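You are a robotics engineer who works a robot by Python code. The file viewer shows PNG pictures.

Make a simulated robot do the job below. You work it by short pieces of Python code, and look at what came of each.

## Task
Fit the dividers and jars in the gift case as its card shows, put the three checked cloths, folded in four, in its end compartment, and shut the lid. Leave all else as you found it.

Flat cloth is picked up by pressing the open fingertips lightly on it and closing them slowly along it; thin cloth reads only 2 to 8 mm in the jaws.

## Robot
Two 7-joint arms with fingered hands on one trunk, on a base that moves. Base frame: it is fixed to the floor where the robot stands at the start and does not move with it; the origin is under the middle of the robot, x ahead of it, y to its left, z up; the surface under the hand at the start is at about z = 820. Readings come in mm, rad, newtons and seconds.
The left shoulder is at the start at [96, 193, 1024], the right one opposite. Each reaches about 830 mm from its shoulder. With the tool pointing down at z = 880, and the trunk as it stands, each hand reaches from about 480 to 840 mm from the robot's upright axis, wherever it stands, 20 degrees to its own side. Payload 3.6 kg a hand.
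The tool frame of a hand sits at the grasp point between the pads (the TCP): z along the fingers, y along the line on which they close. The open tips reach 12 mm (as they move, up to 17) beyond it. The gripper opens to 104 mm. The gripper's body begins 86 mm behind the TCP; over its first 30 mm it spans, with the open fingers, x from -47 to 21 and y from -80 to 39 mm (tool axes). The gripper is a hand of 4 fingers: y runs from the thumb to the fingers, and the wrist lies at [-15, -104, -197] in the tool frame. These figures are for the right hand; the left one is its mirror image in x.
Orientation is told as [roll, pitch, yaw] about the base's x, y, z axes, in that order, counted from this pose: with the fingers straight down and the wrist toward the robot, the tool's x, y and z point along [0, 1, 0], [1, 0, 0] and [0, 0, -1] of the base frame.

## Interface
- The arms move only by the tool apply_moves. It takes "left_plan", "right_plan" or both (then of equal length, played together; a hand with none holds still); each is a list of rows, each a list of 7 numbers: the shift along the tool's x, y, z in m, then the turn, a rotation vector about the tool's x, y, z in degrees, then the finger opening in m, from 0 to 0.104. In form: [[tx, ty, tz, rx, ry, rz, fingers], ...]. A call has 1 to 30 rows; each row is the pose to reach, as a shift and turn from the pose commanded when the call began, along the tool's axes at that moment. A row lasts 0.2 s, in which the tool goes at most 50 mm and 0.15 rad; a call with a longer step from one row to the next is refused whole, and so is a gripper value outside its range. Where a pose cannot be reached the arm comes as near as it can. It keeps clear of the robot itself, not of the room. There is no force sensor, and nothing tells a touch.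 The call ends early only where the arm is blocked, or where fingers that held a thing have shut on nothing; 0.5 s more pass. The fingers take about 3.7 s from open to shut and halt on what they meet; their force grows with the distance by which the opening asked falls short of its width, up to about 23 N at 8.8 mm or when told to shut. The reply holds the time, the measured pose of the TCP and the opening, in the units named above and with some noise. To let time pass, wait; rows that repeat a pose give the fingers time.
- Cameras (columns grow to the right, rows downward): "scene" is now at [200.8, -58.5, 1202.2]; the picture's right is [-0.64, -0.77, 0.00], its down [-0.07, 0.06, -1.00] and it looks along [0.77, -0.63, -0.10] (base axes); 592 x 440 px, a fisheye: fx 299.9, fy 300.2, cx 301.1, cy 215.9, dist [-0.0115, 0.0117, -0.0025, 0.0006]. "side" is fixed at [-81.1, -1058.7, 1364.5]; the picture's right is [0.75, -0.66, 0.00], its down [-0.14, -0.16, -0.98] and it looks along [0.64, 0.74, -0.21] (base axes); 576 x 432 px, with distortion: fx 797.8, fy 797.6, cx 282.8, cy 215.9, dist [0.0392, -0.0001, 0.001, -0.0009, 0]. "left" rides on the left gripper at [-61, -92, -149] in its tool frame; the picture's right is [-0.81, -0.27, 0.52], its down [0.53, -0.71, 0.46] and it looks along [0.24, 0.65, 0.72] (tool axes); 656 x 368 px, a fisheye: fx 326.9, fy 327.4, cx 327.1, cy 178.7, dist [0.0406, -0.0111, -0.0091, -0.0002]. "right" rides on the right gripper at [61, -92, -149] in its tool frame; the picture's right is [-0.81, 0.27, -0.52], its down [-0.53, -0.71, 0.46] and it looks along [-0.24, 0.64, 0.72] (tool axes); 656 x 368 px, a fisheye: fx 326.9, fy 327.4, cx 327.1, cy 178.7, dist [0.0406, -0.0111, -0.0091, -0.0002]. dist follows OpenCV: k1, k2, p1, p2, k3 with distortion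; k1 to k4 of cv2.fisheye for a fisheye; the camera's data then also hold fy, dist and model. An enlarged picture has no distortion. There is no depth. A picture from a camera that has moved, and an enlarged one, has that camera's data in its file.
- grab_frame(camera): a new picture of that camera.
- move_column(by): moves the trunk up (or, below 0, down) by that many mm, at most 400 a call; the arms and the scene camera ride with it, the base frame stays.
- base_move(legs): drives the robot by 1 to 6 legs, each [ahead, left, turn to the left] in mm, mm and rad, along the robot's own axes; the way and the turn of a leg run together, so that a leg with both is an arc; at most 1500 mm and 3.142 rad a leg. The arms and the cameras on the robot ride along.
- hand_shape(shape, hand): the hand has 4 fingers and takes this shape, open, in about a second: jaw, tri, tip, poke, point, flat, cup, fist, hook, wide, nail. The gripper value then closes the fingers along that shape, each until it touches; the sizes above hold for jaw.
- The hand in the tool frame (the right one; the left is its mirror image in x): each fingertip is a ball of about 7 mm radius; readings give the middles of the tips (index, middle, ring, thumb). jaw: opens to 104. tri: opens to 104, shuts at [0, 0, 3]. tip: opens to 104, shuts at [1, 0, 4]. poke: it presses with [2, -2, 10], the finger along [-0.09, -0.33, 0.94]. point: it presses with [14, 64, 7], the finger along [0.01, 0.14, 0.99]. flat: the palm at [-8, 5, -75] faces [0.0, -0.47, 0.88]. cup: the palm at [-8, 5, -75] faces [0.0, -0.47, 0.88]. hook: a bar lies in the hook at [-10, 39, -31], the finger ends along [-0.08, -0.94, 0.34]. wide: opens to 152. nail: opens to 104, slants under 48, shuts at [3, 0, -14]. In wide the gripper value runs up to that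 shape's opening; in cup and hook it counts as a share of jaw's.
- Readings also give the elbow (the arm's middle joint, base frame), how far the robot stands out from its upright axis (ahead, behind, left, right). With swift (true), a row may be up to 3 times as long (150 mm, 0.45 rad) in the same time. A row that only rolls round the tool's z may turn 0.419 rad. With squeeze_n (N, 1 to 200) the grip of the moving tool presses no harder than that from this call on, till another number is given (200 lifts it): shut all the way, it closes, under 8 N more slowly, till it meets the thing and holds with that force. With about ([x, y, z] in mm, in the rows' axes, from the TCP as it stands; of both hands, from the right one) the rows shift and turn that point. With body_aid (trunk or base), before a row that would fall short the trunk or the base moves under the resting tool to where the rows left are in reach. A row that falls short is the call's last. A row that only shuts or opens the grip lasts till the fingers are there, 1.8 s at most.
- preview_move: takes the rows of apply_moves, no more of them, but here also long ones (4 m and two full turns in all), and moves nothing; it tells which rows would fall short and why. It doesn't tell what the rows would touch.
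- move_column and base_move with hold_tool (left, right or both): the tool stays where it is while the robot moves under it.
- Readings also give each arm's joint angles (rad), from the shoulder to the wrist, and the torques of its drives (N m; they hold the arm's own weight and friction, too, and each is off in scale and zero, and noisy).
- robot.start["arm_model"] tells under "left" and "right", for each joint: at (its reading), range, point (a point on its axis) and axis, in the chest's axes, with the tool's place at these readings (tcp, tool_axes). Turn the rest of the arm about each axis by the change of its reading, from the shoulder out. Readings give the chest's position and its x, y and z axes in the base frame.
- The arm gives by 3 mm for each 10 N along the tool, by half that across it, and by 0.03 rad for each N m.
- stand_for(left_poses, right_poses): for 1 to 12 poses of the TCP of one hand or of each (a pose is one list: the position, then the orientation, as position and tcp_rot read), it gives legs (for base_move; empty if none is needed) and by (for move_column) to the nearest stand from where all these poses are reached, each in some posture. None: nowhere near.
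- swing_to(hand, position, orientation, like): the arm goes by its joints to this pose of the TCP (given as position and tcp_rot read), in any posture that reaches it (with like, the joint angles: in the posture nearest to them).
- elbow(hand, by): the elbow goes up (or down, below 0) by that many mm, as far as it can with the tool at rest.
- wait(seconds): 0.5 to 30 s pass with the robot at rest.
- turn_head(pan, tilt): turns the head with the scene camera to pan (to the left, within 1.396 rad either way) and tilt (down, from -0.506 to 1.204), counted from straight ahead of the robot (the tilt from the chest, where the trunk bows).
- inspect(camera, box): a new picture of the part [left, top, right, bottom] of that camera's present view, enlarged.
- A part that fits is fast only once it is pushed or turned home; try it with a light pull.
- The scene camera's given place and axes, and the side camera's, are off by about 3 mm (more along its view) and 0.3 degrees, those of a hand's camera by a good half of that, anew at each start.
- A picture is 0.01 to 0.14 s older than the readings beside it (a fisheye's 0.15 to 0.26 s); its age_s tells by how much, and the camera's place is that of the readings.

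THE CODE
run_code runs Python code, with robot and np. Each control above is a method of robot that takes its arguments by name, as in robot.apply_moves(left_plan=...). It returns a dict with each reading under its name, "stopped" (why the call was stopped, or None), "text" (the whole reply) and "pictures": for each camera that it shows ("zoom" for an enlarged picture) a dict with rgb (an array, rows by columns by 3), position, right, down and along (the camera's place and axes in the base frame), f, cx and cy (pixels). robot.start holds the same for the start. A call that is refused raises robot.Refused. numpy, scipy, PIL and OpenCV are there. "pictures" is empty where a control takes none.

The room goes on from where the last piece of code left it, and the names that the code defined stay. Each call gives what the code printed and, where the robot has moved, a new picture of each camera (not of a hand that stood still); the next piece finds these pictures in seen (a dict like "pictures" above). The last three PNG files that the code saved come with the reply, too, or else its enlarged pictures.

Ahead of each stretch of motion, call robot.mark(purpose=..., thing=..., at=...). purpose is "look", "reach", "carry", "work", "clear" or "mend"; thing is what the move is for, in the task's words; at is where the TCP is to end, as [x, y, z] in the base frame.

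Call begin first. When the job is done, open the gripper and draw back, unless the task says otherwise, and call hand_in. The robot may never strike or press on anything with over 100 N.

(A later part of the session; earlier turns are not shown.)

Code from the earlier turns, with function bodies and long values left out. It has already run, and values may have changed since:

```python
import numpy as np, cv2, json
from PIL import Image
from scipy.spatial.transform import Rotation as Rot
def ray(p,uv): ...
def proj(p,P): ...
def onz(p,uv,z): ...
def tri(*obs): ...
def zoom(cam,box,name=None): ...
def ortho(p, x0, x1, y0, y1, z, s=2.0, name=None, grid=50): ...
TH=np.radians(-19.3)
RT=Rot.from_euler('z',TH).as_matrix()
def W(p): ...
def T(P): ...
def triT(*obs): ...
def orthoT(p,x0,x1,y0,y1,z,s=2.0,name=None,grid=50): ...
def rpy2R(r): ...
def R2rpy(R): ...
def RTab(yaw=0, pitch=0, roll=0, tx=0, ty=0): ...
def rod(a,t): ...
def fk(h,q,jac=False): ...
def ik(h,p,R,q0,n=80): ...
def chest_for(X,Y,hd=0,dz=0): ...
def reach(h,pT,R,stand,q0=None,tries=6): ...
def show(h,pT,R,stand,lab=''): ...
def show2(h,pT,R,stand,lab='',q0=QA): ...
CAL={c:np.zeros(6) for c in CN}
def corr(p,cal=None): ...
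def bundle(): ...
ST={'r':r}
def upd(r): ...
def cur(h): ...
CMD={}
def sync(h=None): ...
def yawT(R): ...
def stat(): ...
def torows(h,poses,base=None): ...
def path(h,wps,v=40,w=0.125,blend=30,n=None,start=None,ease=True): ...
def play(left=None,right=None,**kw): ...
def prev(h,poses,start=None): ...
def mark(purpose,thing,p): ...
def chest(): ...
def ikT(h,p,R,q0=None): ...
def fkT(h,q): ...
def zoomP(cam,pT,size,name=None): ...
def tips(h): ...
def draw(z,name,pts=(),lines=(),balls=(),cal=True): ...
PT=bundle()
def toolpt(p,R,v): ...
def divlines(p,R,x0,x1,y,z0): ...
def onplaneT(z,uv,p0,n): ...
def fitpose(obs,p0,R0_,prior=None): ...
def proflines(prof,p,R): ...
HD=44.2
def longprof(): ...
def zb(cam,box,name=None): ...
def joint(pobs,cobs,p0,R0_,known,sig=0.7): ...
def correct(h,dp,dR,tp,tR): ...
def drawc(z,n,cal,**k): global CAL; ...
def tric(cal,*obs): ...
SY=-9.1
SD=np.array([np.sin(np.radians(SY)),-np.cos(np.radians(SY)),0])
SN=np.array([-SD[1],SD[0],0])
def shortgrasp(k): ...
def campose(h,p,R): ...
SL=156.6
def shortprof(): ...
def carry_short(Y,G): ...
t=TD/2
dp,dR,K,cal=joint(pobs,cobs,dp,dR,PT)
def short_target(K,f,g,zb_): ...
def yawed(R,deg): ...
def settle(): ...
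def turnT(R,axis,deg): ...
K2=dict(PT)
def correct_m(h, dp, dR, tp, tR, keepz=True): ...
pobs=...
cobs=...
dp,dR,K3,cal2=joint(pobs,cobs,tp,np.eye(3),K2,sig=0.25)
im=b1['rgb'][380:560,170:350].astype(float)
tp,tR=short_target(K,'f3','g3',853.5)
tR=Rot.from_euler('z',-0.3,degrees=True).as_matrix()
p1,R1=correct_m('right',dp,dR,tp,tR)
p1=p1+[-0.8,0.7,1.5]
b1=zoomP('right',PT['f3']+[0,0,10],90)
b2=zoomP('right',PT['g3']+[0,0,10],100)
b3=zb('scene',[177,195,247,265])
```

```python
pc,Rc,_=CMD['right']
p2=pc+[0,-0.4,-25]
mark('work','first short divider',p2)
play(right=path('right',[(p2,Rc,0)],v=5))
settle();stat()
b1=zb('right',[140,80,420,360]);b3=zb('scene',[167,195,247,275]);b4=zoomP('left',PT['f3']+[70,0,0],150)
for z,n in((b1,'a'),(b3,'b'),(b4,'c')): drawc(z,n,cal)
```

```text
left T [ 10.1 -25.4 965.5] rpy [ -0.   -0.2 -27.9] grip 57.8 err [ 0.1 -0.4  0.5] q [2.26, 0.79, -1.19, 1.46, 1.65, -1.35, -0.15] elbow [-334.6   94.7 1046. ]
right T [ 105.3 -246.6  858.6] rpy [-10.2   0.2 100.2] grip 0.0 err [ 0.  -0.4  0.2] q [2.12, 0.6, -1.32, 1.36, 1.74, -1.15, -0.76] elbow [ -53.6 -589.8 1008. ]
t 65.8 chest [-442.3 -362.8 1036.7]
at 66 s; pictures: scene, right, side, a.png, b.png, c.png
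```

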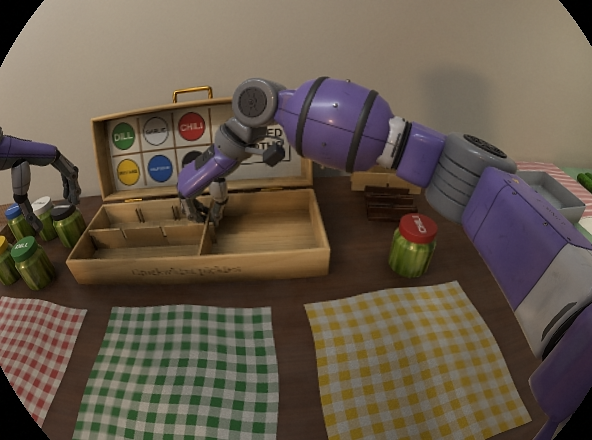

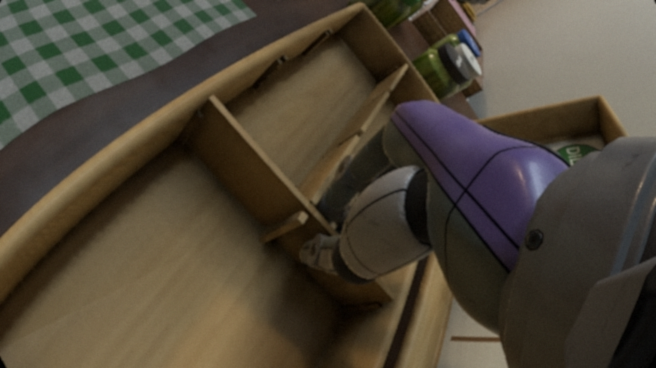

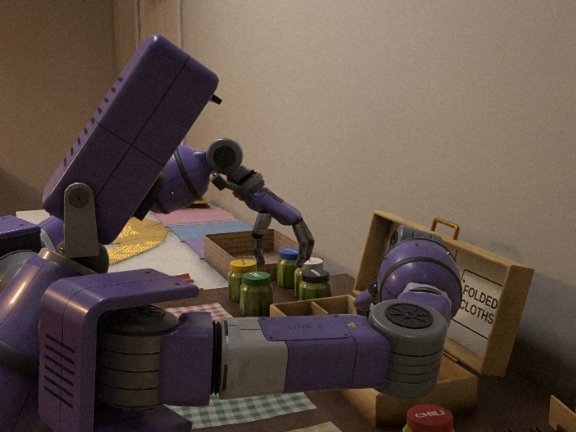

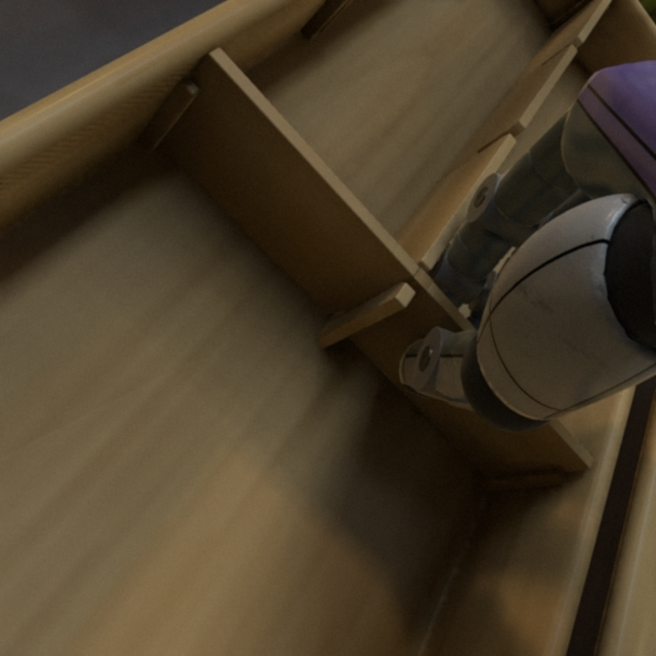

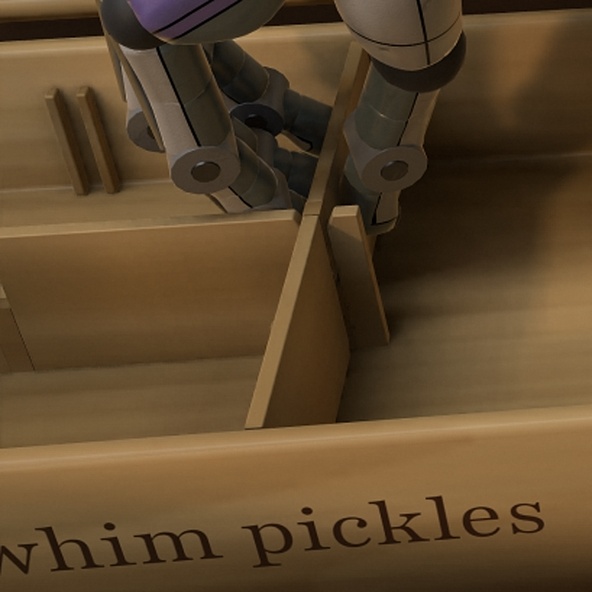

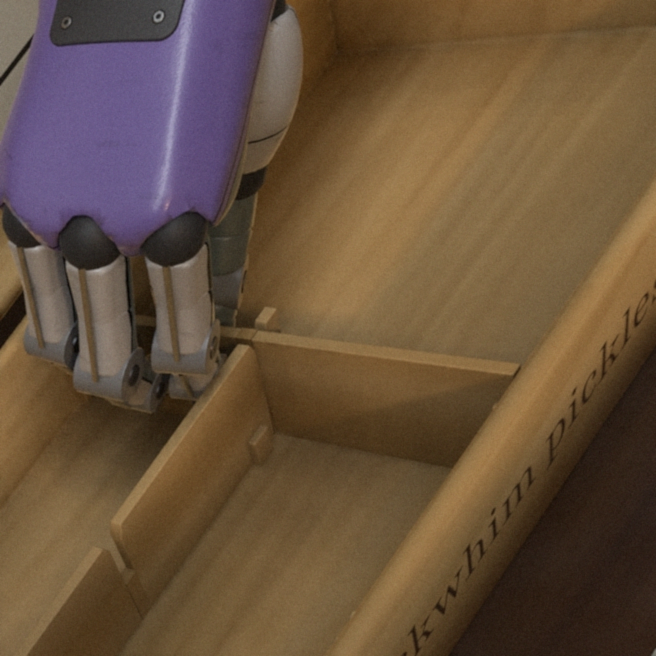

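```python
pc,Rc,_=CMD['right']
mark('clear','first short divider',pc+[0,0,50])
play(right=[(pc+[0,0,2],Rc,20)])
RG=RTab(SY+10.5,tx=-3)
def shortgrasp(k):
    p=PT['s%dL'%k]+SD*100.5+SN*(1.75+0.8);p[2]=861.0;return p
G2=shortgrasp(2);print(G2)
mark('reach','second short divider',G2)
play(right=path('right',[(pc+[-3,0,40],Rc,20,20),([105,-470,940],RTab(45),19),(G2+[-15,20,55],RG,19),(G2+[0,0,26],RG,19,25),(G2,RG,19,12)]))
r=play(right=[(G2,RG,0)],squeeze_n=18)
stat();print(r['right_fingertips'])
```

```text
[ 207.9 -623.9  861. ]
left T [ 10.2 -25.3 965.5] rpy [  0.   -0.1 -27.9] grip 57.8 err [ 0.2 -0.3  0.5] q [2.26, 0.79, -1.19, 1.46, 1.65, -1.35, -0.15] elbow [-334.6   94.7 1046. ]
right T [ 208.  -624.5  861.3] rpy [-0.2 -3.1  1.2] grip 0.0 err [ 0.1 -0.5  0.3] q [2.17, 1.3, -1.42, 1.56, 1.15, -1.1, 0.65] elbow [-160.5 -777.7 1024. ]
t 72.3 chest [-441.9 -362.6 1036.4]
[[7.3, 8.8, 5.1], [-11.1, 5.3, 2.2], [-26.9, 2.8, 0.8], [1.0, -6.3, 3.0]]
at 72 s; pictures: scene, right, side
```

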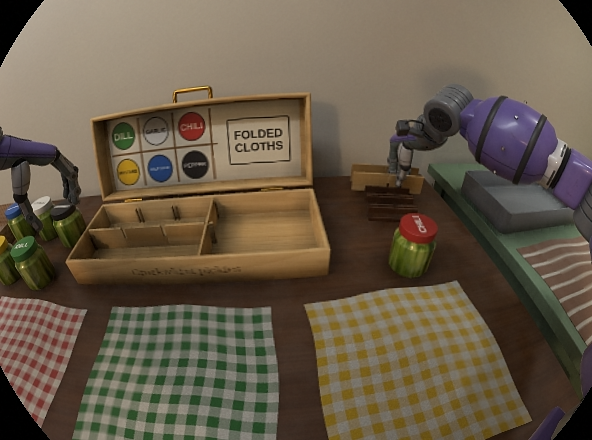

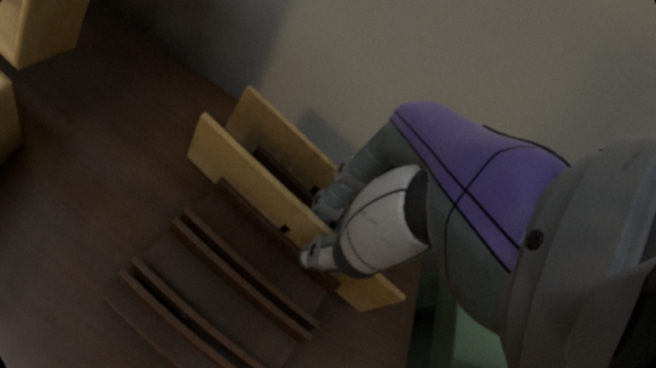

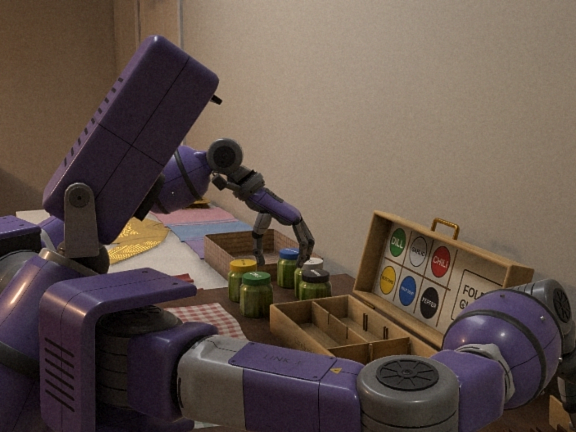

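```python
RP=turnT(RTab(102,tx=-3),'y',-2.5)
def carry_short(Y,G):
    H=np.array([106.5,Y,912.5])
    return H,path('right',[(G+[0,0,30],RG,0,14),(G+[-15,5,72],RG,0,30),([105,-490,950],RTab(45,tx=-3),0),([105,Y-55,930],RTab(98,tx=-3),0),(H,RP,0,25)])
H2,pr=carry_short(-166.2,G2)
q=None
for p,R,g in pr[::5]+pr[-1:]:
    q,e,el=ikT('right',p,R,q)
print(e,q.round(2).tolist(),el)
assert e<1 and q[3]>0.45
mark('carry','second short divider',H2)
play(right=pr);settle();stat()
b1=zoomP('right',PT['f2']+[0,0,25],100);b2=zoomP('right',PT['g2']+[0,0,25],120);b3=zoomP('scene',[70,-166,880],75);b4=zoomP('left',[70,-166,880],170)
for z,n in((b1,'a'),(b2,'b'),(b3,'c')): draw(z,n)
```

```text
0.22903480653671354 [2.25, 0.25, -1.3, 0.86, 1.91, -1.31, -0.87] [ -54.5 -483.9 1043.7]
left T [ 10.2 -25.3 965.4] rpy [  0.   -0.1 -27.9] grip 57.8 err [ 0.2 -0.3  0.4] q [2.26, 0.79, -1.19, 1.46, 1.65, -1.35, -0.15] elbow [-333.7   95.1 1046. ]
right T [ 106.1 -166.8  909.9] rpy [ -2.6  -2.3 102.3] grip 0.0 err [-0.4 -0.6 -2.6] q [2.23, 0.25, -1.27, 0.87, 1.87, -1.32, -0.87] elbow [ -53.6 -483.9 1038. ]
t 77.5 chest [-441.7 -362.5 1035.5]
at 78 s; pictures: scene, right, side, a.png, b.png, c.png
```

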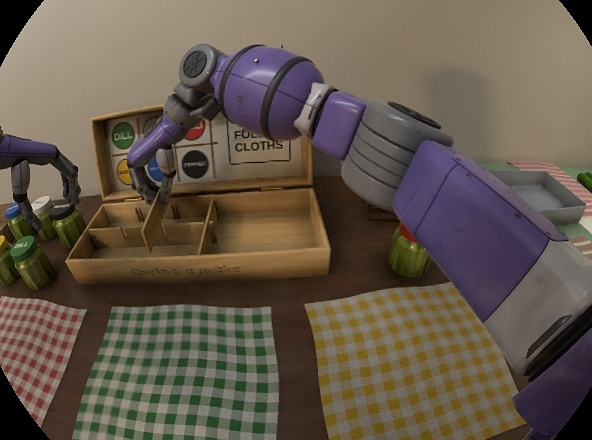

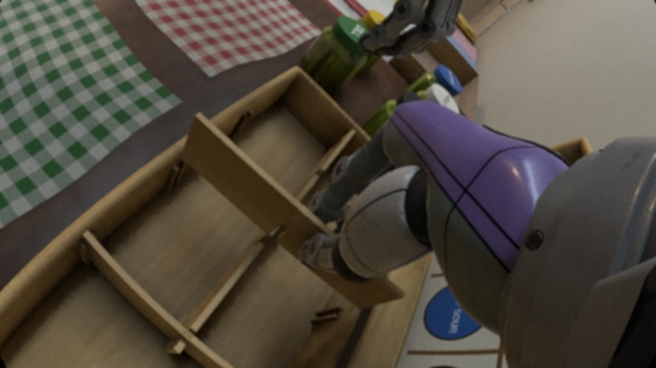

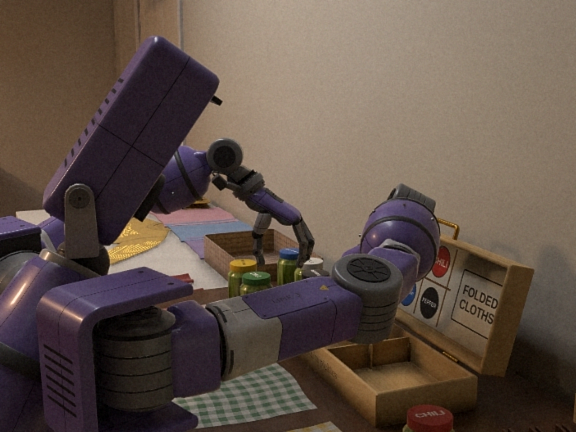

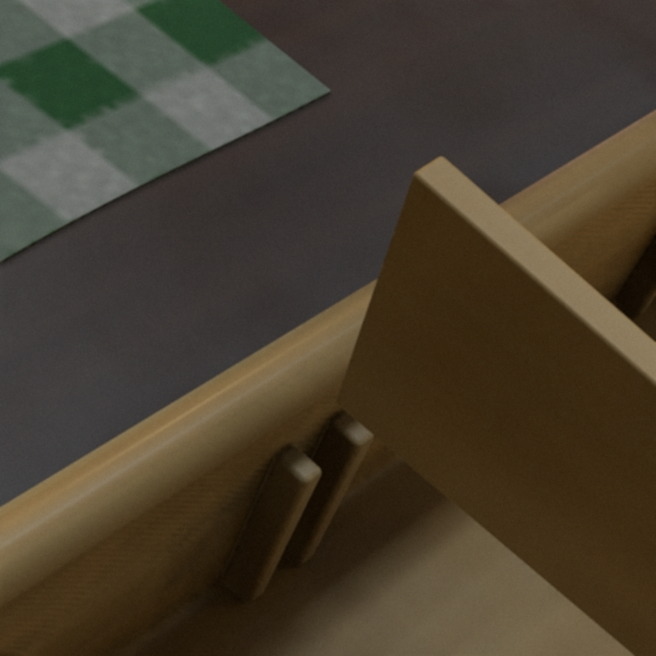

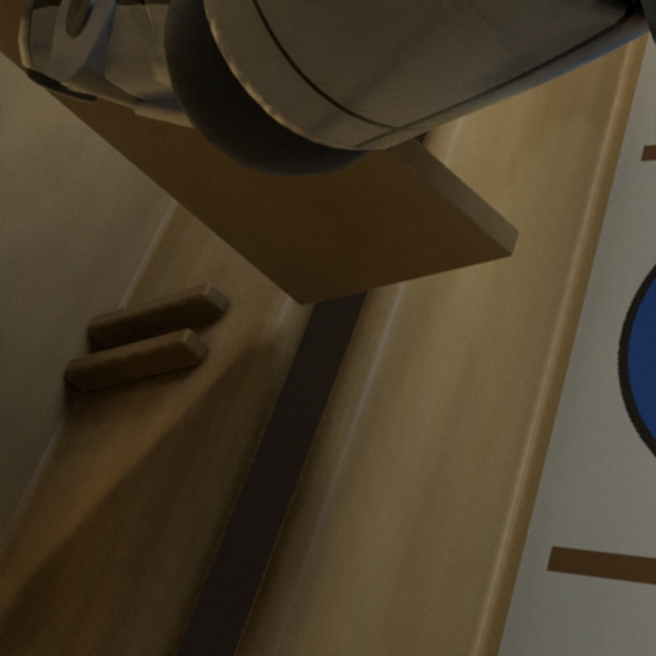

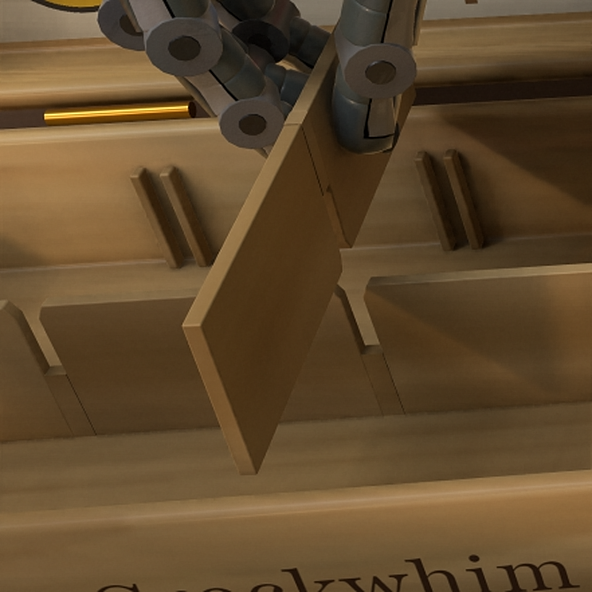

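```python
pobs=[(b1,(0,-t,0),(415,174)),(b1,(0,t,0),(442,156)),(b1,(0,-t,-HD),(339,404)),
 (b2,(SL,-t,0),(512,255)),(b2,(SL,t,0),(518,232)),(b2,(SL,-t,-HD),(302,305)),
 (b3,(0,t,0),(182,325)),(b3,(0,-t,0),(202,325)),(b3,(0,t,-HD),(239,475)),(b3,(0,-t,-HD),(257,474)),(b3,(SL/2-2.5,-t,0),(303,124))]
cobs=[(b1,'f2r',(299,463)),(b1,'f2l',(350,428)),(b2,'g2r',(194,345)),(b2,'g2l',(215,298)),(b3,'g2r',(450,155)),(b3,'g2l',(422,157)),(b3,'g1r',(166,171)),(b3,'g1l',(136,173))]
CAL['right']=CAL['right']+np.array([-.2,.7,1.4,-.1,0,0])
dp,dR,K3,cal2=joint(pobs,cobs,np.array([8,-166,916.]),np.eye(3),K2,sig=0.3)
for s in(0,SL): print(s,dp+dR@np.array([s,0,-HD]),dp+dR@np.array([s,0,0]))
def tilted_target(K3,i,znear,pitch):
    f=(K3['f%dr'%i]+K3['f%dl'%i])/2;g=(K3['g%dr'%i]+K3['g%dl'%i])/2;d=g-f
    R=Rot.from_euler('yz',[pitch,np.degrees(np.arctan2(d[1],d[0]))],degrees=True).as_matrix()
    c=np.array([8.6,f[1],znear]);return c+R@np.array([0,0,HD]),R
tp,tR=tilted_target(K3,2,861.5,-2.0)
pm,Rm=cur('right');ez=CMD['right'][0][2]-pm[2]
p1,R1=correct_m('right',dp,dR,tp,tR);p1=p1+[0,0.6,ez];print(p1,yawT(R1))
```

```text
resid [0.6 1.1 0.8 0.8 1.3 0.8 1.5 0.7 0.9 0.6 1.9 0.9 0.4 0.5 0.7 1.8 2.9 2.9 2.6]
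right [0.37, 0.4, -0.07, 0.08, 0.03, -0.11]
scene [-0.36, 0.09, 0.53, 0.13, 0.13, -0.13]
{'f2l': [9.6, -161.7, 858.5], 'f2r': [9.6, -170.0, 858.6], 'g1l': [163.2, -82.3, 858.5], 'g1r': [163.2, -90.8, 858.5], 'g2l': [163.7, -161.9, 858.3], 'g2r': [163.7, -170.3, 858.3]}
pos [   8.5 -169.5  916.2] rpy [3.5, -2.13, 1.3]
0 [  10.1 -166.7  872.2] [   8.5 -169.5  916.2]
156.6 [ 166.5 -163.2  878. ] [ 165.  -165.9  922.1]
[ 104.7 -165.6  901.7] [ -1.8   1.1 100.8]
at 78 s; pictures: none, as the robot has not moved
```

```python
mark('carry','second short divider',p1-[0,0,41])
play(right=[(p1+[0,0,10],R1,0),(p1+[0,0,8],R1,0),(p1+[0,0,4],R1,0),(p1,R1,0)])
settle();stat()
dp,dR=tp,tR
b1=zoomP('right',PT['f2']+[0,0,22],80);b2=zoomP('right',PT['g2']+[0,0,20],100);b3=zoomP('scene',[70,-166,875],75)
for z,n in((b1,'a'),(b2,'b'),(b3,'c')): drawc(z,n,cal2,pts=[K3[k] for k in('f2r','f2l','g2r','g2l')]+[dp+dR@np.array([s,-t,h]) for s in(0,SL) for h in(0,-HD)])
```

```text
left T [ 10.2 -25.2 965.5] rpy [  0.   -0.1 -27.9] grip 57.8 err [ 0.2 -0.2  0.5] q [2.26, 0.79, -1.19, 1.46, 1.65, -1.35, -0.15] elbow [-333.7   95.1 1046. ]
right T [ 104.7 -165.6  900. ] rpy [ -2.    1.5 100.9] grip 0.0 err [ 0.  -0.  -1.7] q [2.24, 0.22, -1.3, 0.84, 1.83, -1.34, -0.83] elbow [ -56.3 -473.2 1040. ]
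t 79.3 chest [-441.8 -362.5 1035.5]
at 79 s; pictures: scene, right, side, a.png, b.png, c.png
```

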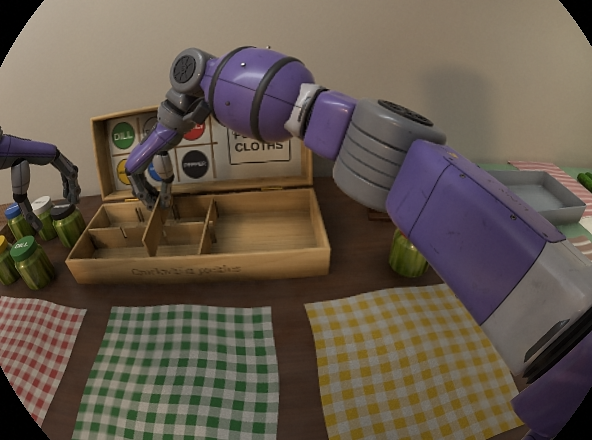

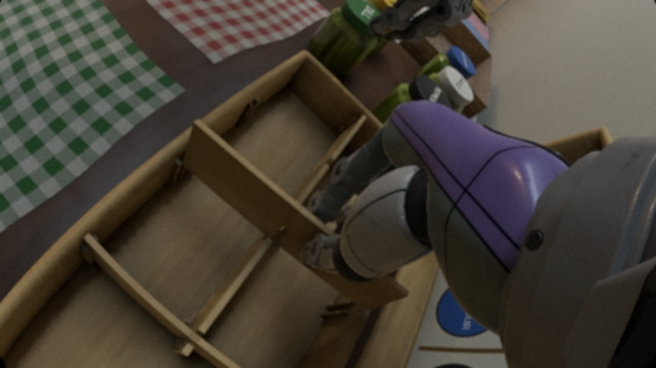

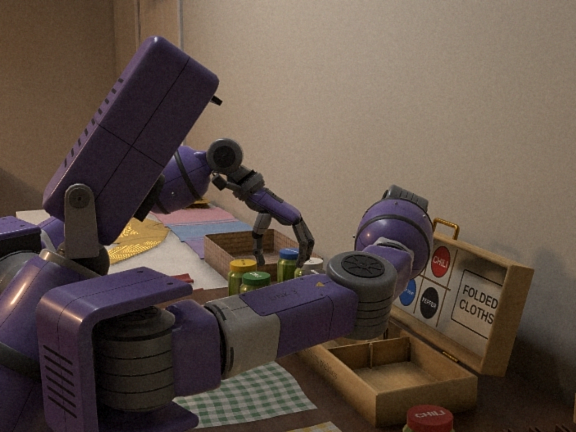

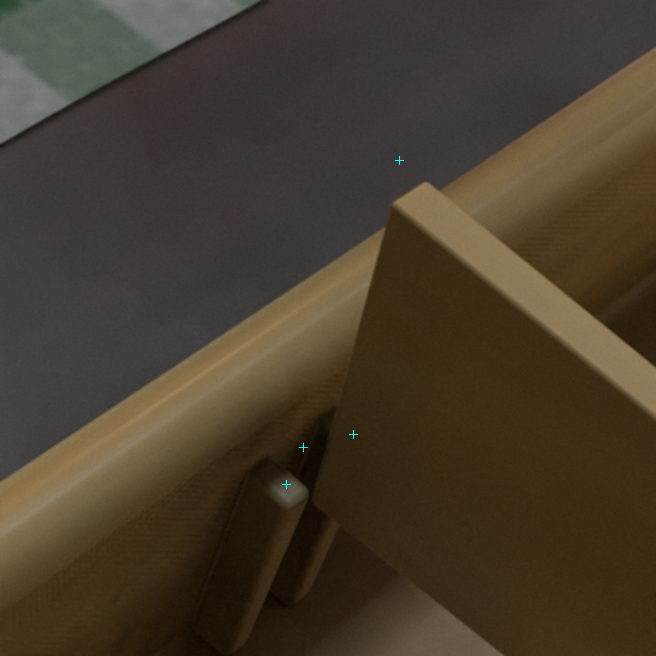

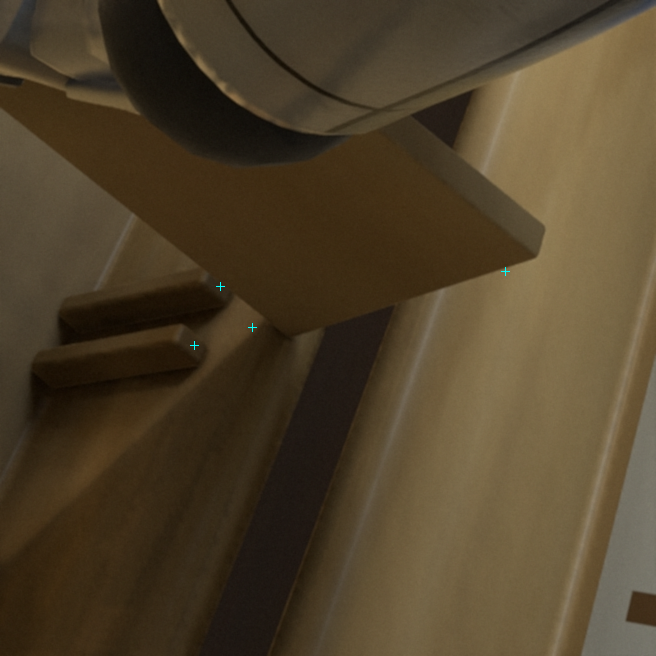

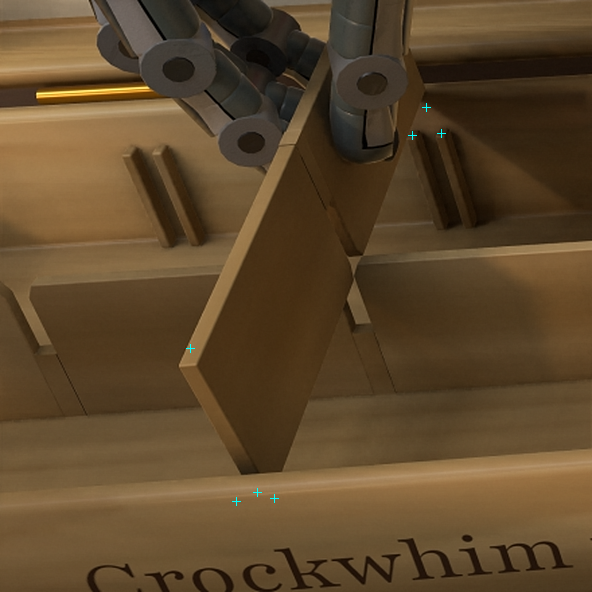

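```python
pobs=[(b1,(0,-t,0),(392,204)),(b1,(0,t,0),(426,182)),(b1,(0,-t,-HD),(313,503)),
 (b2,(SL,-t,0),(539,256)),(b2,(SL,t,0),(546,229)),(b2,(SL,-t,-HD),(289,337)),
 (b3,(0,t,0),(179,366)),(b3,(0,-t,0),(198,366)),(b3,(SL/2-2.5,-t,0),(295,145))]
cobs=[(b1,'f2r',(283,483)),(b2,'g2r',(191,343)),(b2,'g2l',(214,283)),(b3,'g2r',(442,133)),(b3,'g1r',(160,151)),(b3,'g1l',(129,153))]
K2.update(K3)
dp,dR,K3,cal2=joint(pobs,cobs,dp,dR,K2,sig=0.25)
for s in(0,SL): print(s,dp+dR@np.array([s,0,-HD]),dp+dR@np.array([s,0,0]))
```

```text
resid [1.2 1.2 0.2 1.5 1.2 0.9 1.5 1.3 0.7 0.3 0.2 1.3 1.8 0.4 1. ]
right [0.32, -0.0, -0.19, -0.06, 0.14, -0.13]
scene [0.07, -0.36, 0.45, 0.04, 0.11, -0.01]
{'f2r': [9.6, -170.0, 858.6], 'g1l': [163.2, -82.3, 858.5], 'g1r': [163.2, -90.8, 858.5], 'g2l': [163.6, -161.9, 858.2], 'g2r': [163.7, -170.4, 858.4]}
pos [   8.  -165.5  900.5] rpy [-1.61, -5.52, 0.17]
0 [  12.3 -166.7  856.5] [   8.  -165.5  900.5]
156.6 [ 168.1 -166.3  871.6] [ 163.9 -165.   915.5]
at 79 s; pictures: none, as the robot has not moved
```

```python
pm,Rm=cur('right');eb=CMD['right'][0]-pm;Eb=CMD['right'][1]@Rm.T
def cmdfor(near,pitch,yaw=0.0,roll=0.0):
    R=Rot.from_euler('xyz',[roll,pitch,yaw],degrees=True).as_matrix();tp=np.array(near,float)+R@np.array([0,0,HD])
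    D=R@dR.T;return (tp+D@(pm-dp)+eb,Eb@RT@D@RT.T@Rm,0)
rows=[cmdfor([11.3,-165.8,857.2],-5.5,-.1,-1),cmdfor([9.3,-165.7,857.2],-5.3,-.1,-.5),cmdfor([8.2,-165.7,856.5],-4.6,-.1),cmdfor([7.9,-165.6,855.5],-3.6,-.1),cmdfor([7.8,-165.6,854.5],-2.6,-.1)]
mark('carry','second short divider',rows[-1][0]-[0,0,34])
play(right=rows);settle();stat()
b1=zoomP('right',PT['f2']+[0,0,18],80);b2=zoomP('right',PT['g2']+[0,0,18],100);b3=zoomP('scene',[70,-166,872],75)
for z,n in((b1,'a'),(b2,'b'),(b3,'c')): drawc(z,n,cal2)
```

```text
left T [ 10.1 -25.3 965.5] rpy [ -0.   -0.2 -27.9] grip 57.8 err [ 0.1 -0.3  0.5] q [2.26, 0.79, -1.19, 1.46, 1.65, -1.35, -0.15] elbow [-334.6   94.7 1046. ]
right T [ 102.2 -166.5  894.1] rpy [  0.5  -0.7 100.6] grip 0.0 err [-0.2 -0.6 -0.8] q [2.22, 0.23, -1.31, 0.83, 1.89, -1.33, -0.84] elbow [ -56.2 -476.4 1037. ]
t 81.4 chest [-442.1 -362.6 1036.8]
at 81 s; pictures: scene, right, side, a.png, b.png, c.png
```

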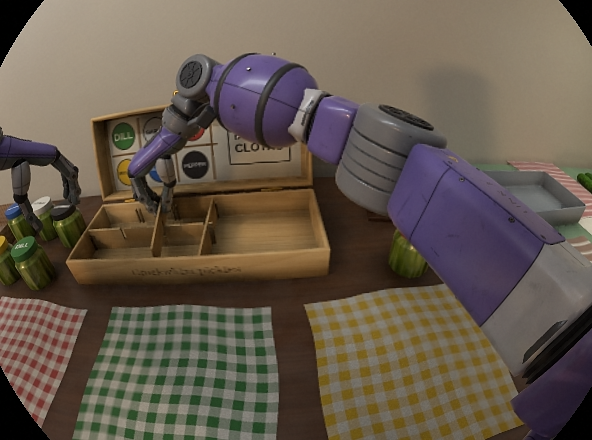

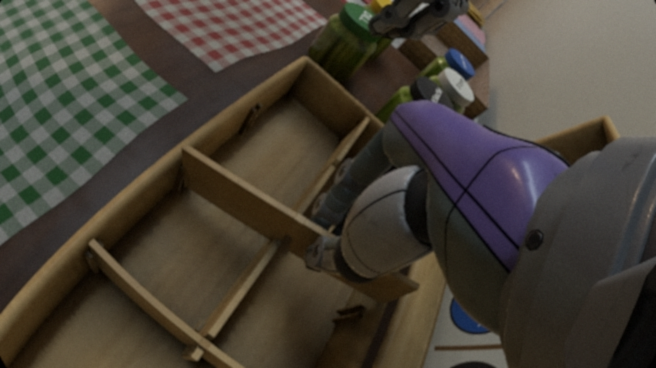

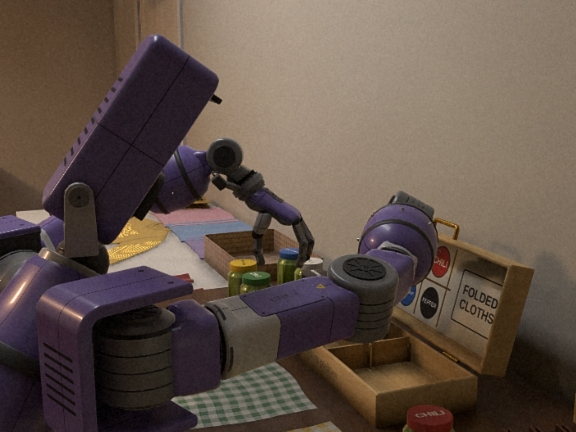

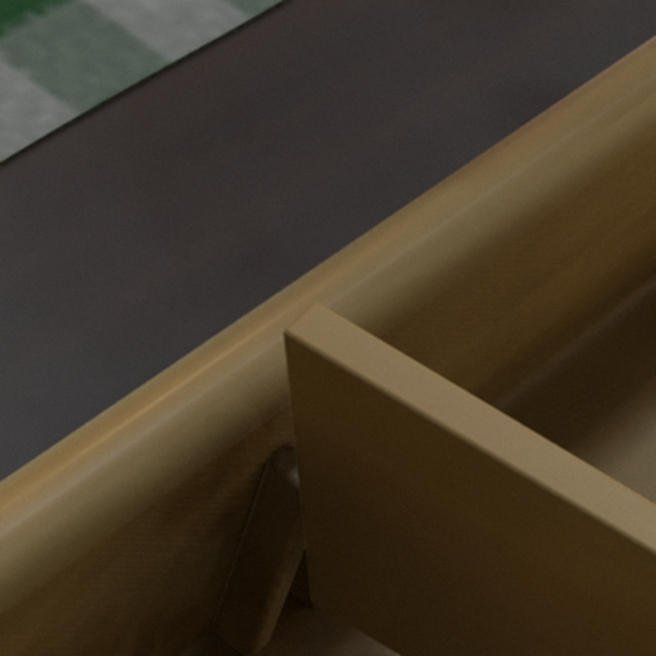

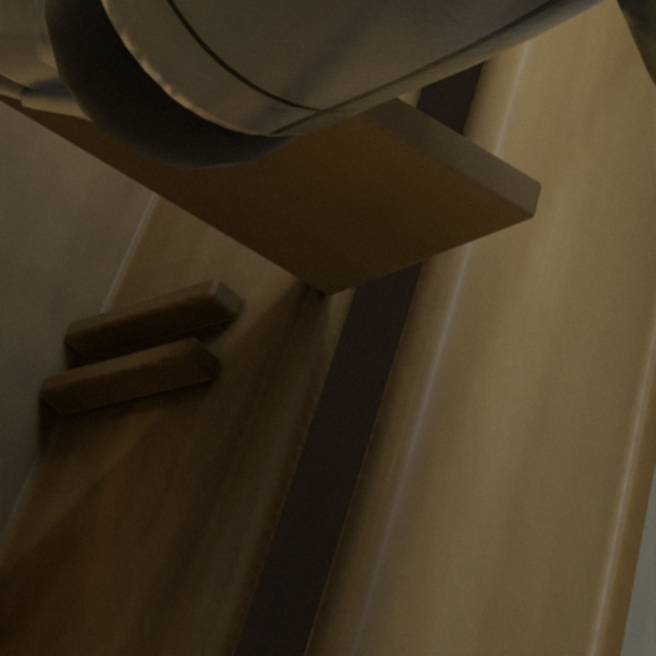

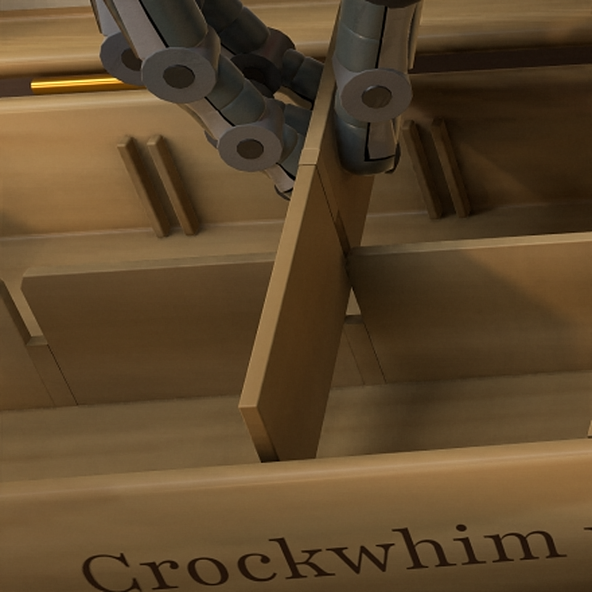

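```python
pobs=[(b1,(0,-t,0),(285,333)),(b1,(0,t,0),(317,303)),(b1,(0,-t,-HD),(311,604)),
 (b2,(SL,-t,0),(534,216)),(b2,(SL,t,0),(541,187)),(b2,(SL,-t,-HD),(328,296)),
 (b3,(0,t,0),(238,407)),(b3,(0,-t,0),(258,406)),(b3,(SL/2-2.5,-t,0),(317,165))]
cobs=[(b1,'f2r',(292,472)),(b2,'g2r',(205,357)),(b2,'g2l',(227,297)),(b3,'g2r',(437,124)),(b3,'g2l',(408,126)),(b3,'g1r',(154,141)),(b3,'g1l',(124,143))]
dp,dR,K3,cal2=joint(pobs,cobs,dp,dR,K2,sig=0.25)
for s in(0,SL): print(s,dp+dR@np.array([s,0,-HD]),dp+dR@np.array([s,0,0]))
pm,Rm=cur('right');print('tcp in board',dR.T@(pm-dp),ST['r']['right_fingertips'])
print([ (dR.T@(x-dp)).round(1).tolist() for x in tips('right')])
b4=zoomP('left',[70,-166,875],170);draw(b4,'a',lines=proflines(shortprof(),dp,dR)[1:],balls=tips('right'))
```

```text
resid [1.2 1.6 0.4 1.3 1.2 0.4 1.5 1.3 1.5 0.6 0.4 0.3 1.2 1.1 1.9 1.7]
right [0.3, 0.12, 0.76, 0.01, 0.13, 0.13]
scene [-0.43, -0.23, 0.46, 0.06, 0.13, -0.01]
{'f2r': [9.5, -170.1, 858.5], 'g1l': [163.2, -82.2, 858.5], 'g1r': [163.2, -90.7, 858.5], 'g2l': [163.7, -162.0, 858.3], 'g2r': [163.7, -170.3, 858.4]}
pos [   7.9 -173.8  885.3] rpy [5.88, -10.54, 3.76]
0 [  15.6 -168.8  842.1] [   7.9 -173.8  885.3]
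156.6 [ 169.3 -158.7  870.8] [ 161.5 -163.7  914. ]
tcp in board [94.6  0.2 -8.7] [[5.5, 6.4, 3.6], [-11.0, 6.6, 4.5], [-26.3, 3.7, -0.1], [-2.3, -6.7, 2.6]]
[[87.8, 5.7, -11.6], [103.7, 7.5, -15.8], [119.8, 6.5, -14.2], [97.1, -6.4, -11.3]]
at 81 s; pictures: a.png
```

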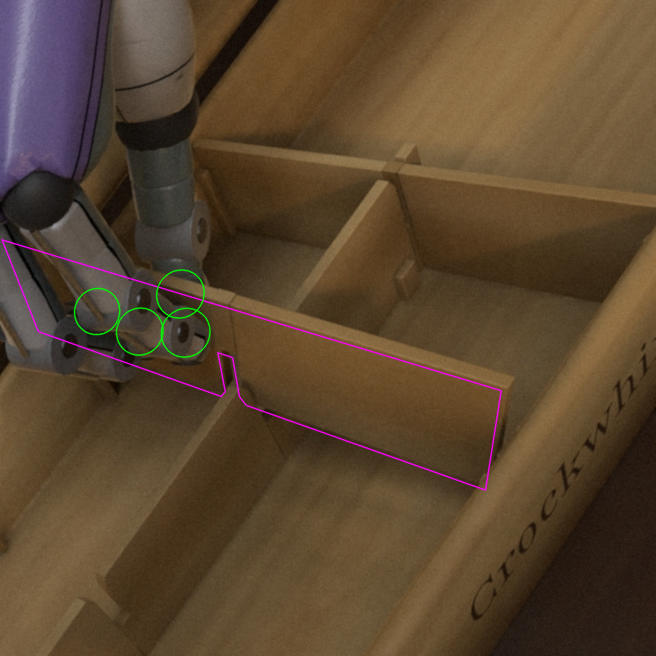

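```python
pm,Rm=cur('right');eb=np.array([0,0.5,1.5]);Eb=np.eye(3)
q=None
for near,pi in(([8.4,-165.9,861.5],-4),([8,-165.9,858],-1),([8,-165.9,824],0)):
    p,R,_=cmdfor(near,pi,-0.1);q,e,el=ikT('right',p,R,q);print(p,yawT(R),e,q.round(2).tolist(),el)
```

```text
[ 100.3 -165.3  905. ] [ 7.7  4.4 96.2] 0.07383988186779301 [2.29, 0.07, -1.34, 0.52, 1.92, -1.48, -0.82] [ -70.7 -429.5 1056.7]
[ 101.9 -165.3  896.6] [10.7  4.  96.4] 0.7573192061603492 [2.3, -0.07, -1.33, 0.19, 1.94, -1.56, -0.98] [ -89.9 -388.8 1061. ]
[ 102.6 -165.3  861. ] [11.7  3.9 96.5] 1.0519393102718868 [2.24, -0.07, -1.33, 0.19, 1.94, -1.52, -1.0] [ -87.9 -388.9 1041.9]
at 81 s; pictures: none, as the robot has not moved
```

```python
def wristd(h,p,R,st):
    c,A=chest_for(*st);s=1 if h=='right' else -1
    w=W(p)+R@np.array([-15*s,-104,-197.]);sh=c+A@np.array([20,-192.6*s,0]);return np.linalg.norm(w-sh)
pg,Rg,_=cmdfor([8,-165.9,858],-1,-0.1)
tasks={'s3':('right',[247,-630,880],RG),'g1':('right',[105,-86,900],RP),'g2':('right',pg,Rg),'chili':('right',[3,-567,900],RTab(-15)),'chiliP':('right',[125,-207,905],RTab(30)),
 'half':('left',[153,262,900],RTab(35)),'garlic':('left',[158,168,900],RTab(20)),'dillP':('left',[125,-47,905],RTab(0))}
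res=[]
for X in(-515,-505):
  for Y in range(-330,-180,15):
    for hd in(0,5,10,15,19.3,25):
        d={k:wristd(*v,(X,Y,hd)) for k,v in tasks.items()};res.append((max(d.values()),X,Y,hd,d))
res.sort(key=lambda a:a[0])
for a in res[:4]+[x for x in res if x[1]==-515 and x[3]==19.3][:3]: print(a[:4],{k:int(v) for k,v in a[4].items()})
print(wristd(*tasks['g2'],(-515,-390,19.3)))
```

```text
(np.float64(568.7949911836616), -505, -240, 10) {'s3': 563, 'g1': 561, 'g2': 568, 'chili': 318, 'chiliP': 449, 'half': 565, 'garlic': 535, 'dillP': 471}
(np.float64(569.7207830822168), -505, -210, 15) {'s3': 569, 'g1': 532, 'g2': 544, 'chili': 327, 'chiliP': 424, 'half': 568, 'garlic': 542, 'dillP': 490}
(np.float64(570.2301619192507), -505, -225, 10) {'s3': 570, 'g1': 555, 'g2': 564, 'chili': 325, 'chiliP': 445, 'half': 559, 'garlic': 530, 'dillP': 471}
(np.float64(573.2920500591238), -505, -255, 10) {'s3': 557, 'g1': 567, 'g2': 573, 'chili': 312, 'chiliP': 454, 'half': 572, 'garlic': 541, 'dillP': 471}
(np.float64(586.1126760450942), -515, -195, 19.3) {'s3': 581, 'g1': 522, 'g2': 537, 'chili': 341, 'chiliP': 417, 'half': 586, 'garlic': 563, 'dillP': 517}
(np.float64(591.3024536908388), -515, -210, 19.3) {'s3': 573, 'g1': 527, 'g2': 540, 'chili': 332, 'chiliP': 420, 'half': 591, 'garlic': 566, 'dillP': 516}
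(np.float64(596.8241905794968), -515, -225, 19.3) {'s3': 566, 'g1': 532, 'g2': 543, 'chili': 323, 'chiliP': 423, 'half': 596, 'garlic': 570, 'dillP': 515}
603.2846684979119
at 81 s; pictures: none, as the robot has not moved
```

```python
def basepose():
    c,A=chest();hd=np.arctan2(-A[0,1],A[1,1]);ax=np.array([np.cos(hd),np.sin(hd),0])
    return c-ax*CHX,hd
CHX=79.8
def leg_to(X,Y,hd):
    b,h0=basepose();tg=W([X,Y,0]);turn=np.radians(hd)+TH-h0
    d=Rot.from_euler('z',-(h0+turn/2)).as_matrix()@(tg-b)
    k=1 if abs(turn)<1e-3 else (turn/2)/np.sin(turn/2)
    return [float(d[0]*k),float(d[1]*k),float(turn)]
def basestat():
    b,h=basepose();print('base T',T(b)[:2],'hd %.1f'%np.degrees(h-TH))
basestat()
pc,Rc,_=CMD['right']
mark('mend','second short divider',pc+[0,0,45])
play(right=path('right',[(pc+[2,0,20],Rc,0,12),([99,-165,938],turnT(Rc,'y',2),0)],v=15))
lg=leg_to(-500,-225,12);print(lg)
r=upd(robot.base_move(legs=[lg],hold_tool='both'));sync();stat();basestat()
upd(robot.turn_head(pan=-0.15,tilt=0.62))
```

```text
base T [-517.3 -389.3] hd 19.5
[61.21336420280584, 153.4816505118408, -0.13110901851139142]
left T [ 11.8 -31.3 965.3] rpy [  0.   -0.2 -28.7] grip 57.8 err [0. 0. 0.] q [2.31, 0.81, -1.24, 1.89, 1.51, -1.33, 0.41] elbow [-257.  230. 1057.]
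right T [  99.3 -171.3  936. ] rpy [ 2.9 -1.3 99.9] grip 0.0 err [0. 0. 0.] q [2.24, 0.5, -1.24, 1.15, 1.99, -1.48, -0.82] elbow [ -60.9 -460.  1042. ]
t 86.9 chest [-421.7 -211.  1036.4]
base T [-499.8 -227.1] hd 11.6
at 88 s; pictures: scene, right, left, side
```

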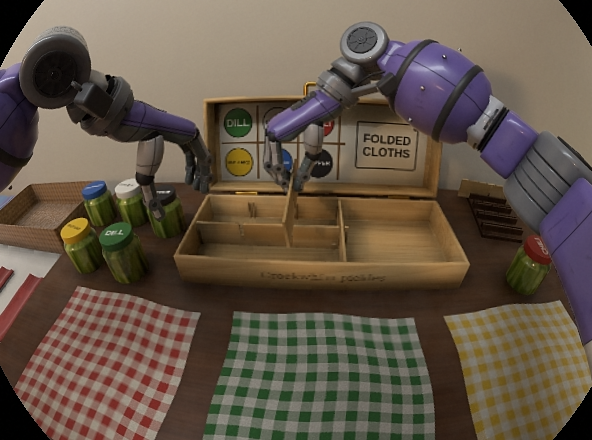

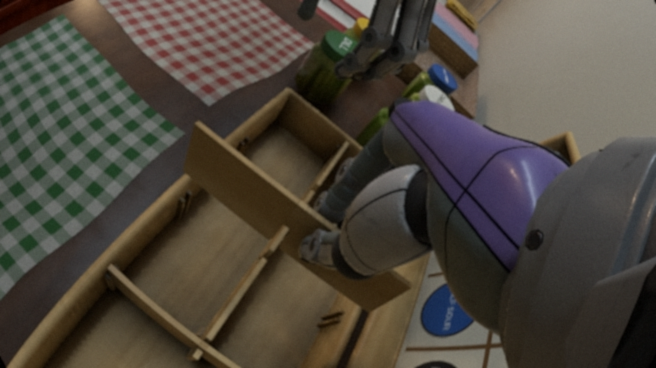

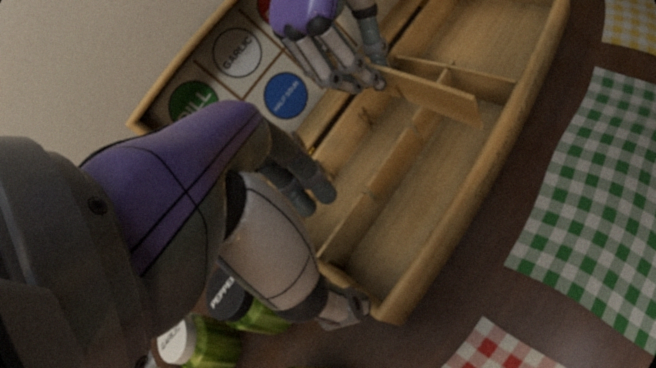

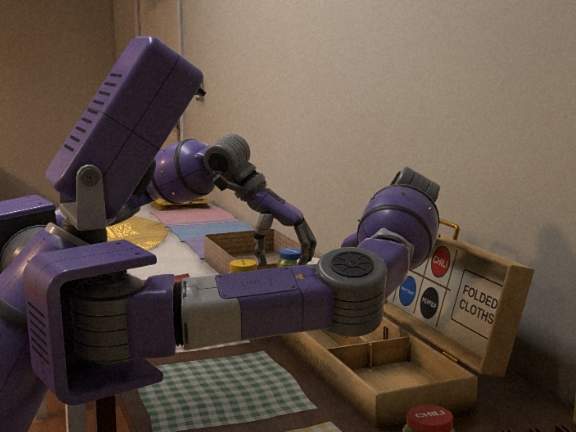

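```python
b1=zb('right',[165,110,275,230]);b2=zb('right',[305,250,423,350]);b3=zoomP('scene',[70,-166,890],85)
for z,n in((b1,'a'),(b2,'b'),(b3,'c')): draw(z,n)
```

```text
at 88 s; pictures: a.png, b.png, c.png
```

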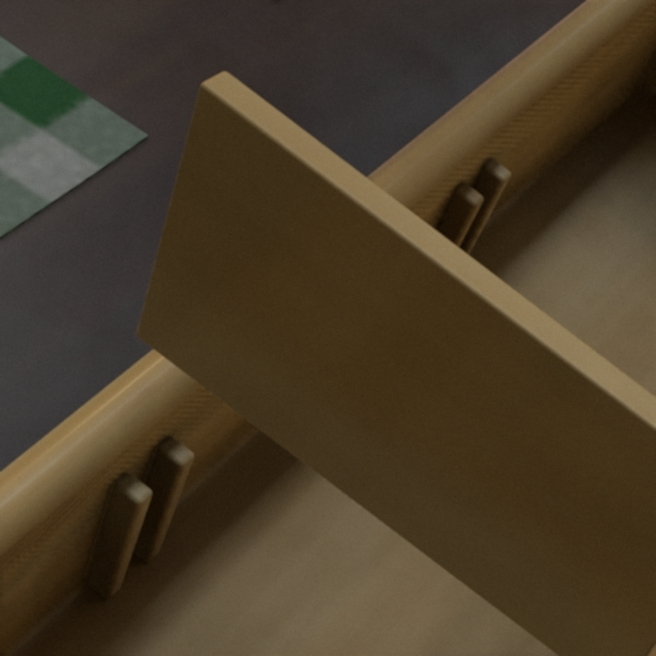

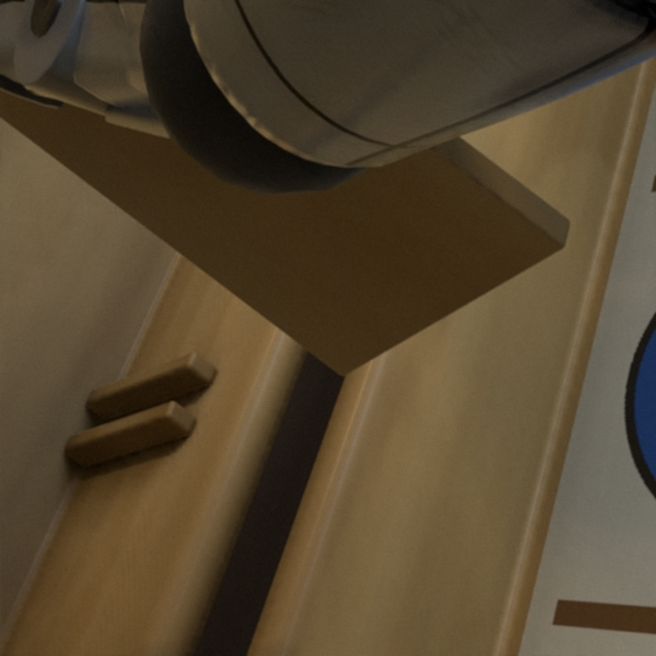

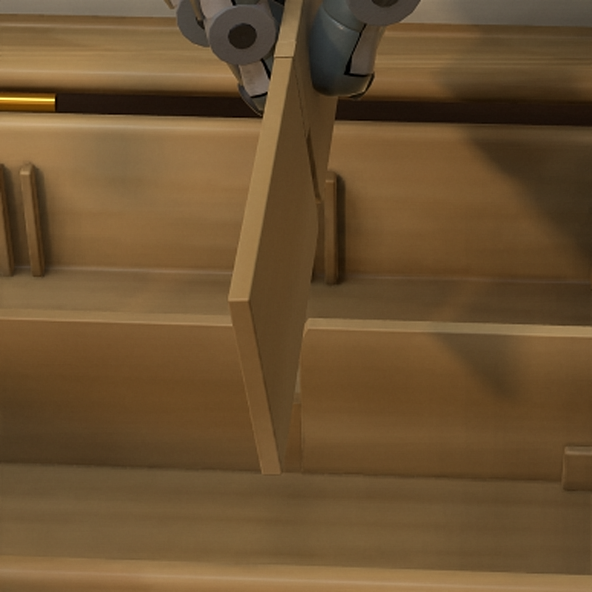

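```python
pobs=[(b1,(0,-t,0),(202,83)),(b1,(0,t,0),(224,70)),(b1,(0,-t,-HD),(137,334)),
 (b2,(SL,-t,0),(564,246)),(b2,(SL,t,0),(569,221)),(b2,(SL,-t,-HD),(342,376)),
 (b3,(0,t,0),(228,301)),(b3,(0,-t,0),(248,301)),(b3,(0,t,-HD),(262,473)),(b3,(0,-t,-HD),(280,474)),(b3,(SL/2-2.5,-t,0),(293,57))]
cobs=[(b1,'f2r',(132,487)),(b1,'f2l',(175,451)),(b1,'f1r',(468,194)),(b1,'f1l',(496,168)),(b2,'g2r',(182,416)),(b2,'g2l',(203,367)),(b3,'g2r',(331,177)),(b3,'g1r',(28,167))]
dp,dR,K3,cal2=joint(pobs,cobs,dp+[0,0,45],np.eye(3),K2,sig=0.25)
for s in(0,SL): print(s,dp+dR@np.array([s,0,-HD]),dp+dR@np.array([s,0,0]))
pm,Rm=cur('right');print('tcp in board',dR.T@(pm-dp))
eb=np.array([0,0.5,1.6]);Eb=np.eye(3)
q=None
for near,pi in(([8,-165.9,873],-1),([8,-165.9,824],0)):
    p,R,_=cmdfor(near,pi,-0.1);q,e,el=ikT('right',p,R,q);print(p,yawT(R),e,q.round(2).tolist(),el)
p,R,_=cmdfor([7.9,-165.9,872.5],-0.8,-0.1)
assert q[3]>0.5
mark('mend','second short divider',p-[0,0,47])
play(right=path('right',[(p+[0,0,10],R,0),(p,R,0,6)],v=8,w=0.045))
settle();stat()
b1=zoomP('right',PT['f2']+[0,0,28],90);b2=zoomP('right',PT['g2']+[0,0,25],110);b3=zoomP('scene',[70,-166,880],80)
for z,n in((b1,'a'),(b2,'b'),(b3,'c')): draw(z,n)
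```

```text
resid [1.  0.2 1.  0.3 0.8 0.6 0.3 0.8 1.4 0.2 0.6 1.6 1.  1.6 1.6 0.4 0.3 2.  2.4]
right [0.62, 0.13, 0.1, -0.0, 0.02, -0.16]
scene [-0.32, 0.03, 0.1, 0.03, -0.0, -0.09]
{'f1l': [9.4, -82.0, 858.4], 'f1r': [9.4, -90.5, 858.3], 'f2l': [9.5, -161.8, 858.4], 'f2r': [9.5, -170.2, 858.5], 'g1r': [163.2, -90.7, 858.5], 'g2l': [163.7, -161.9, 858.3], 'g2r': [163.6, -170.3, 858.3]}
pos [   0.7 -164.3  938.1] rpy [-5.77, -4.74, -1.9]
0 [   4.2 -168.8  894.2] [   0.7 -164.3  938.1]
156.6 [ 160.1 -174.   907.2] [ 156.6 -169.5  951. ]
tcp in board [ 98.2  -2.7 -10.4]
[ 105.6 -168.2  910.1] [  5.4  -7.7 101.8] 0.06209694625464063 [2.15, 0.48, -1.2, 1.06, 2.06, -1.47, -0.94] [ -59.8 -456.5 1018.2]
[ 106.2 -168.2  859.4] [  6.4  -7.9 101.7] 0.05189550254450152 [2.07, 0.49, -1.22, 1.06, 2.04, -1.42, -1.0] [ -61.7 -458.   992.6]
left T [ 11.7 -31.2 965.4] rpy [  0.   -0.2 -28.7] grip 57.8 err [-0.1  0.1  0.1] q [2.31, 0.81, -1.24, 1.89, 1.51, -1.33, 0.41] elbow [-257.  230. 1057.]
right T [ 105.4 -168.2  909.5] rpy [  5.7  -7.7 101.8] grip 0.0 err [-0.2  0.   0.3] q [2.15, 0.48, -1.19, 1.06, 2.05, -1.48, -0.94] elbow [ -59.4 -455.2 1017. ]
t 90.3 chest [-421.7 -211.1 1036.4]
at 90 s; pictures: scene, right, side, a.png, b.png, c.png
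```

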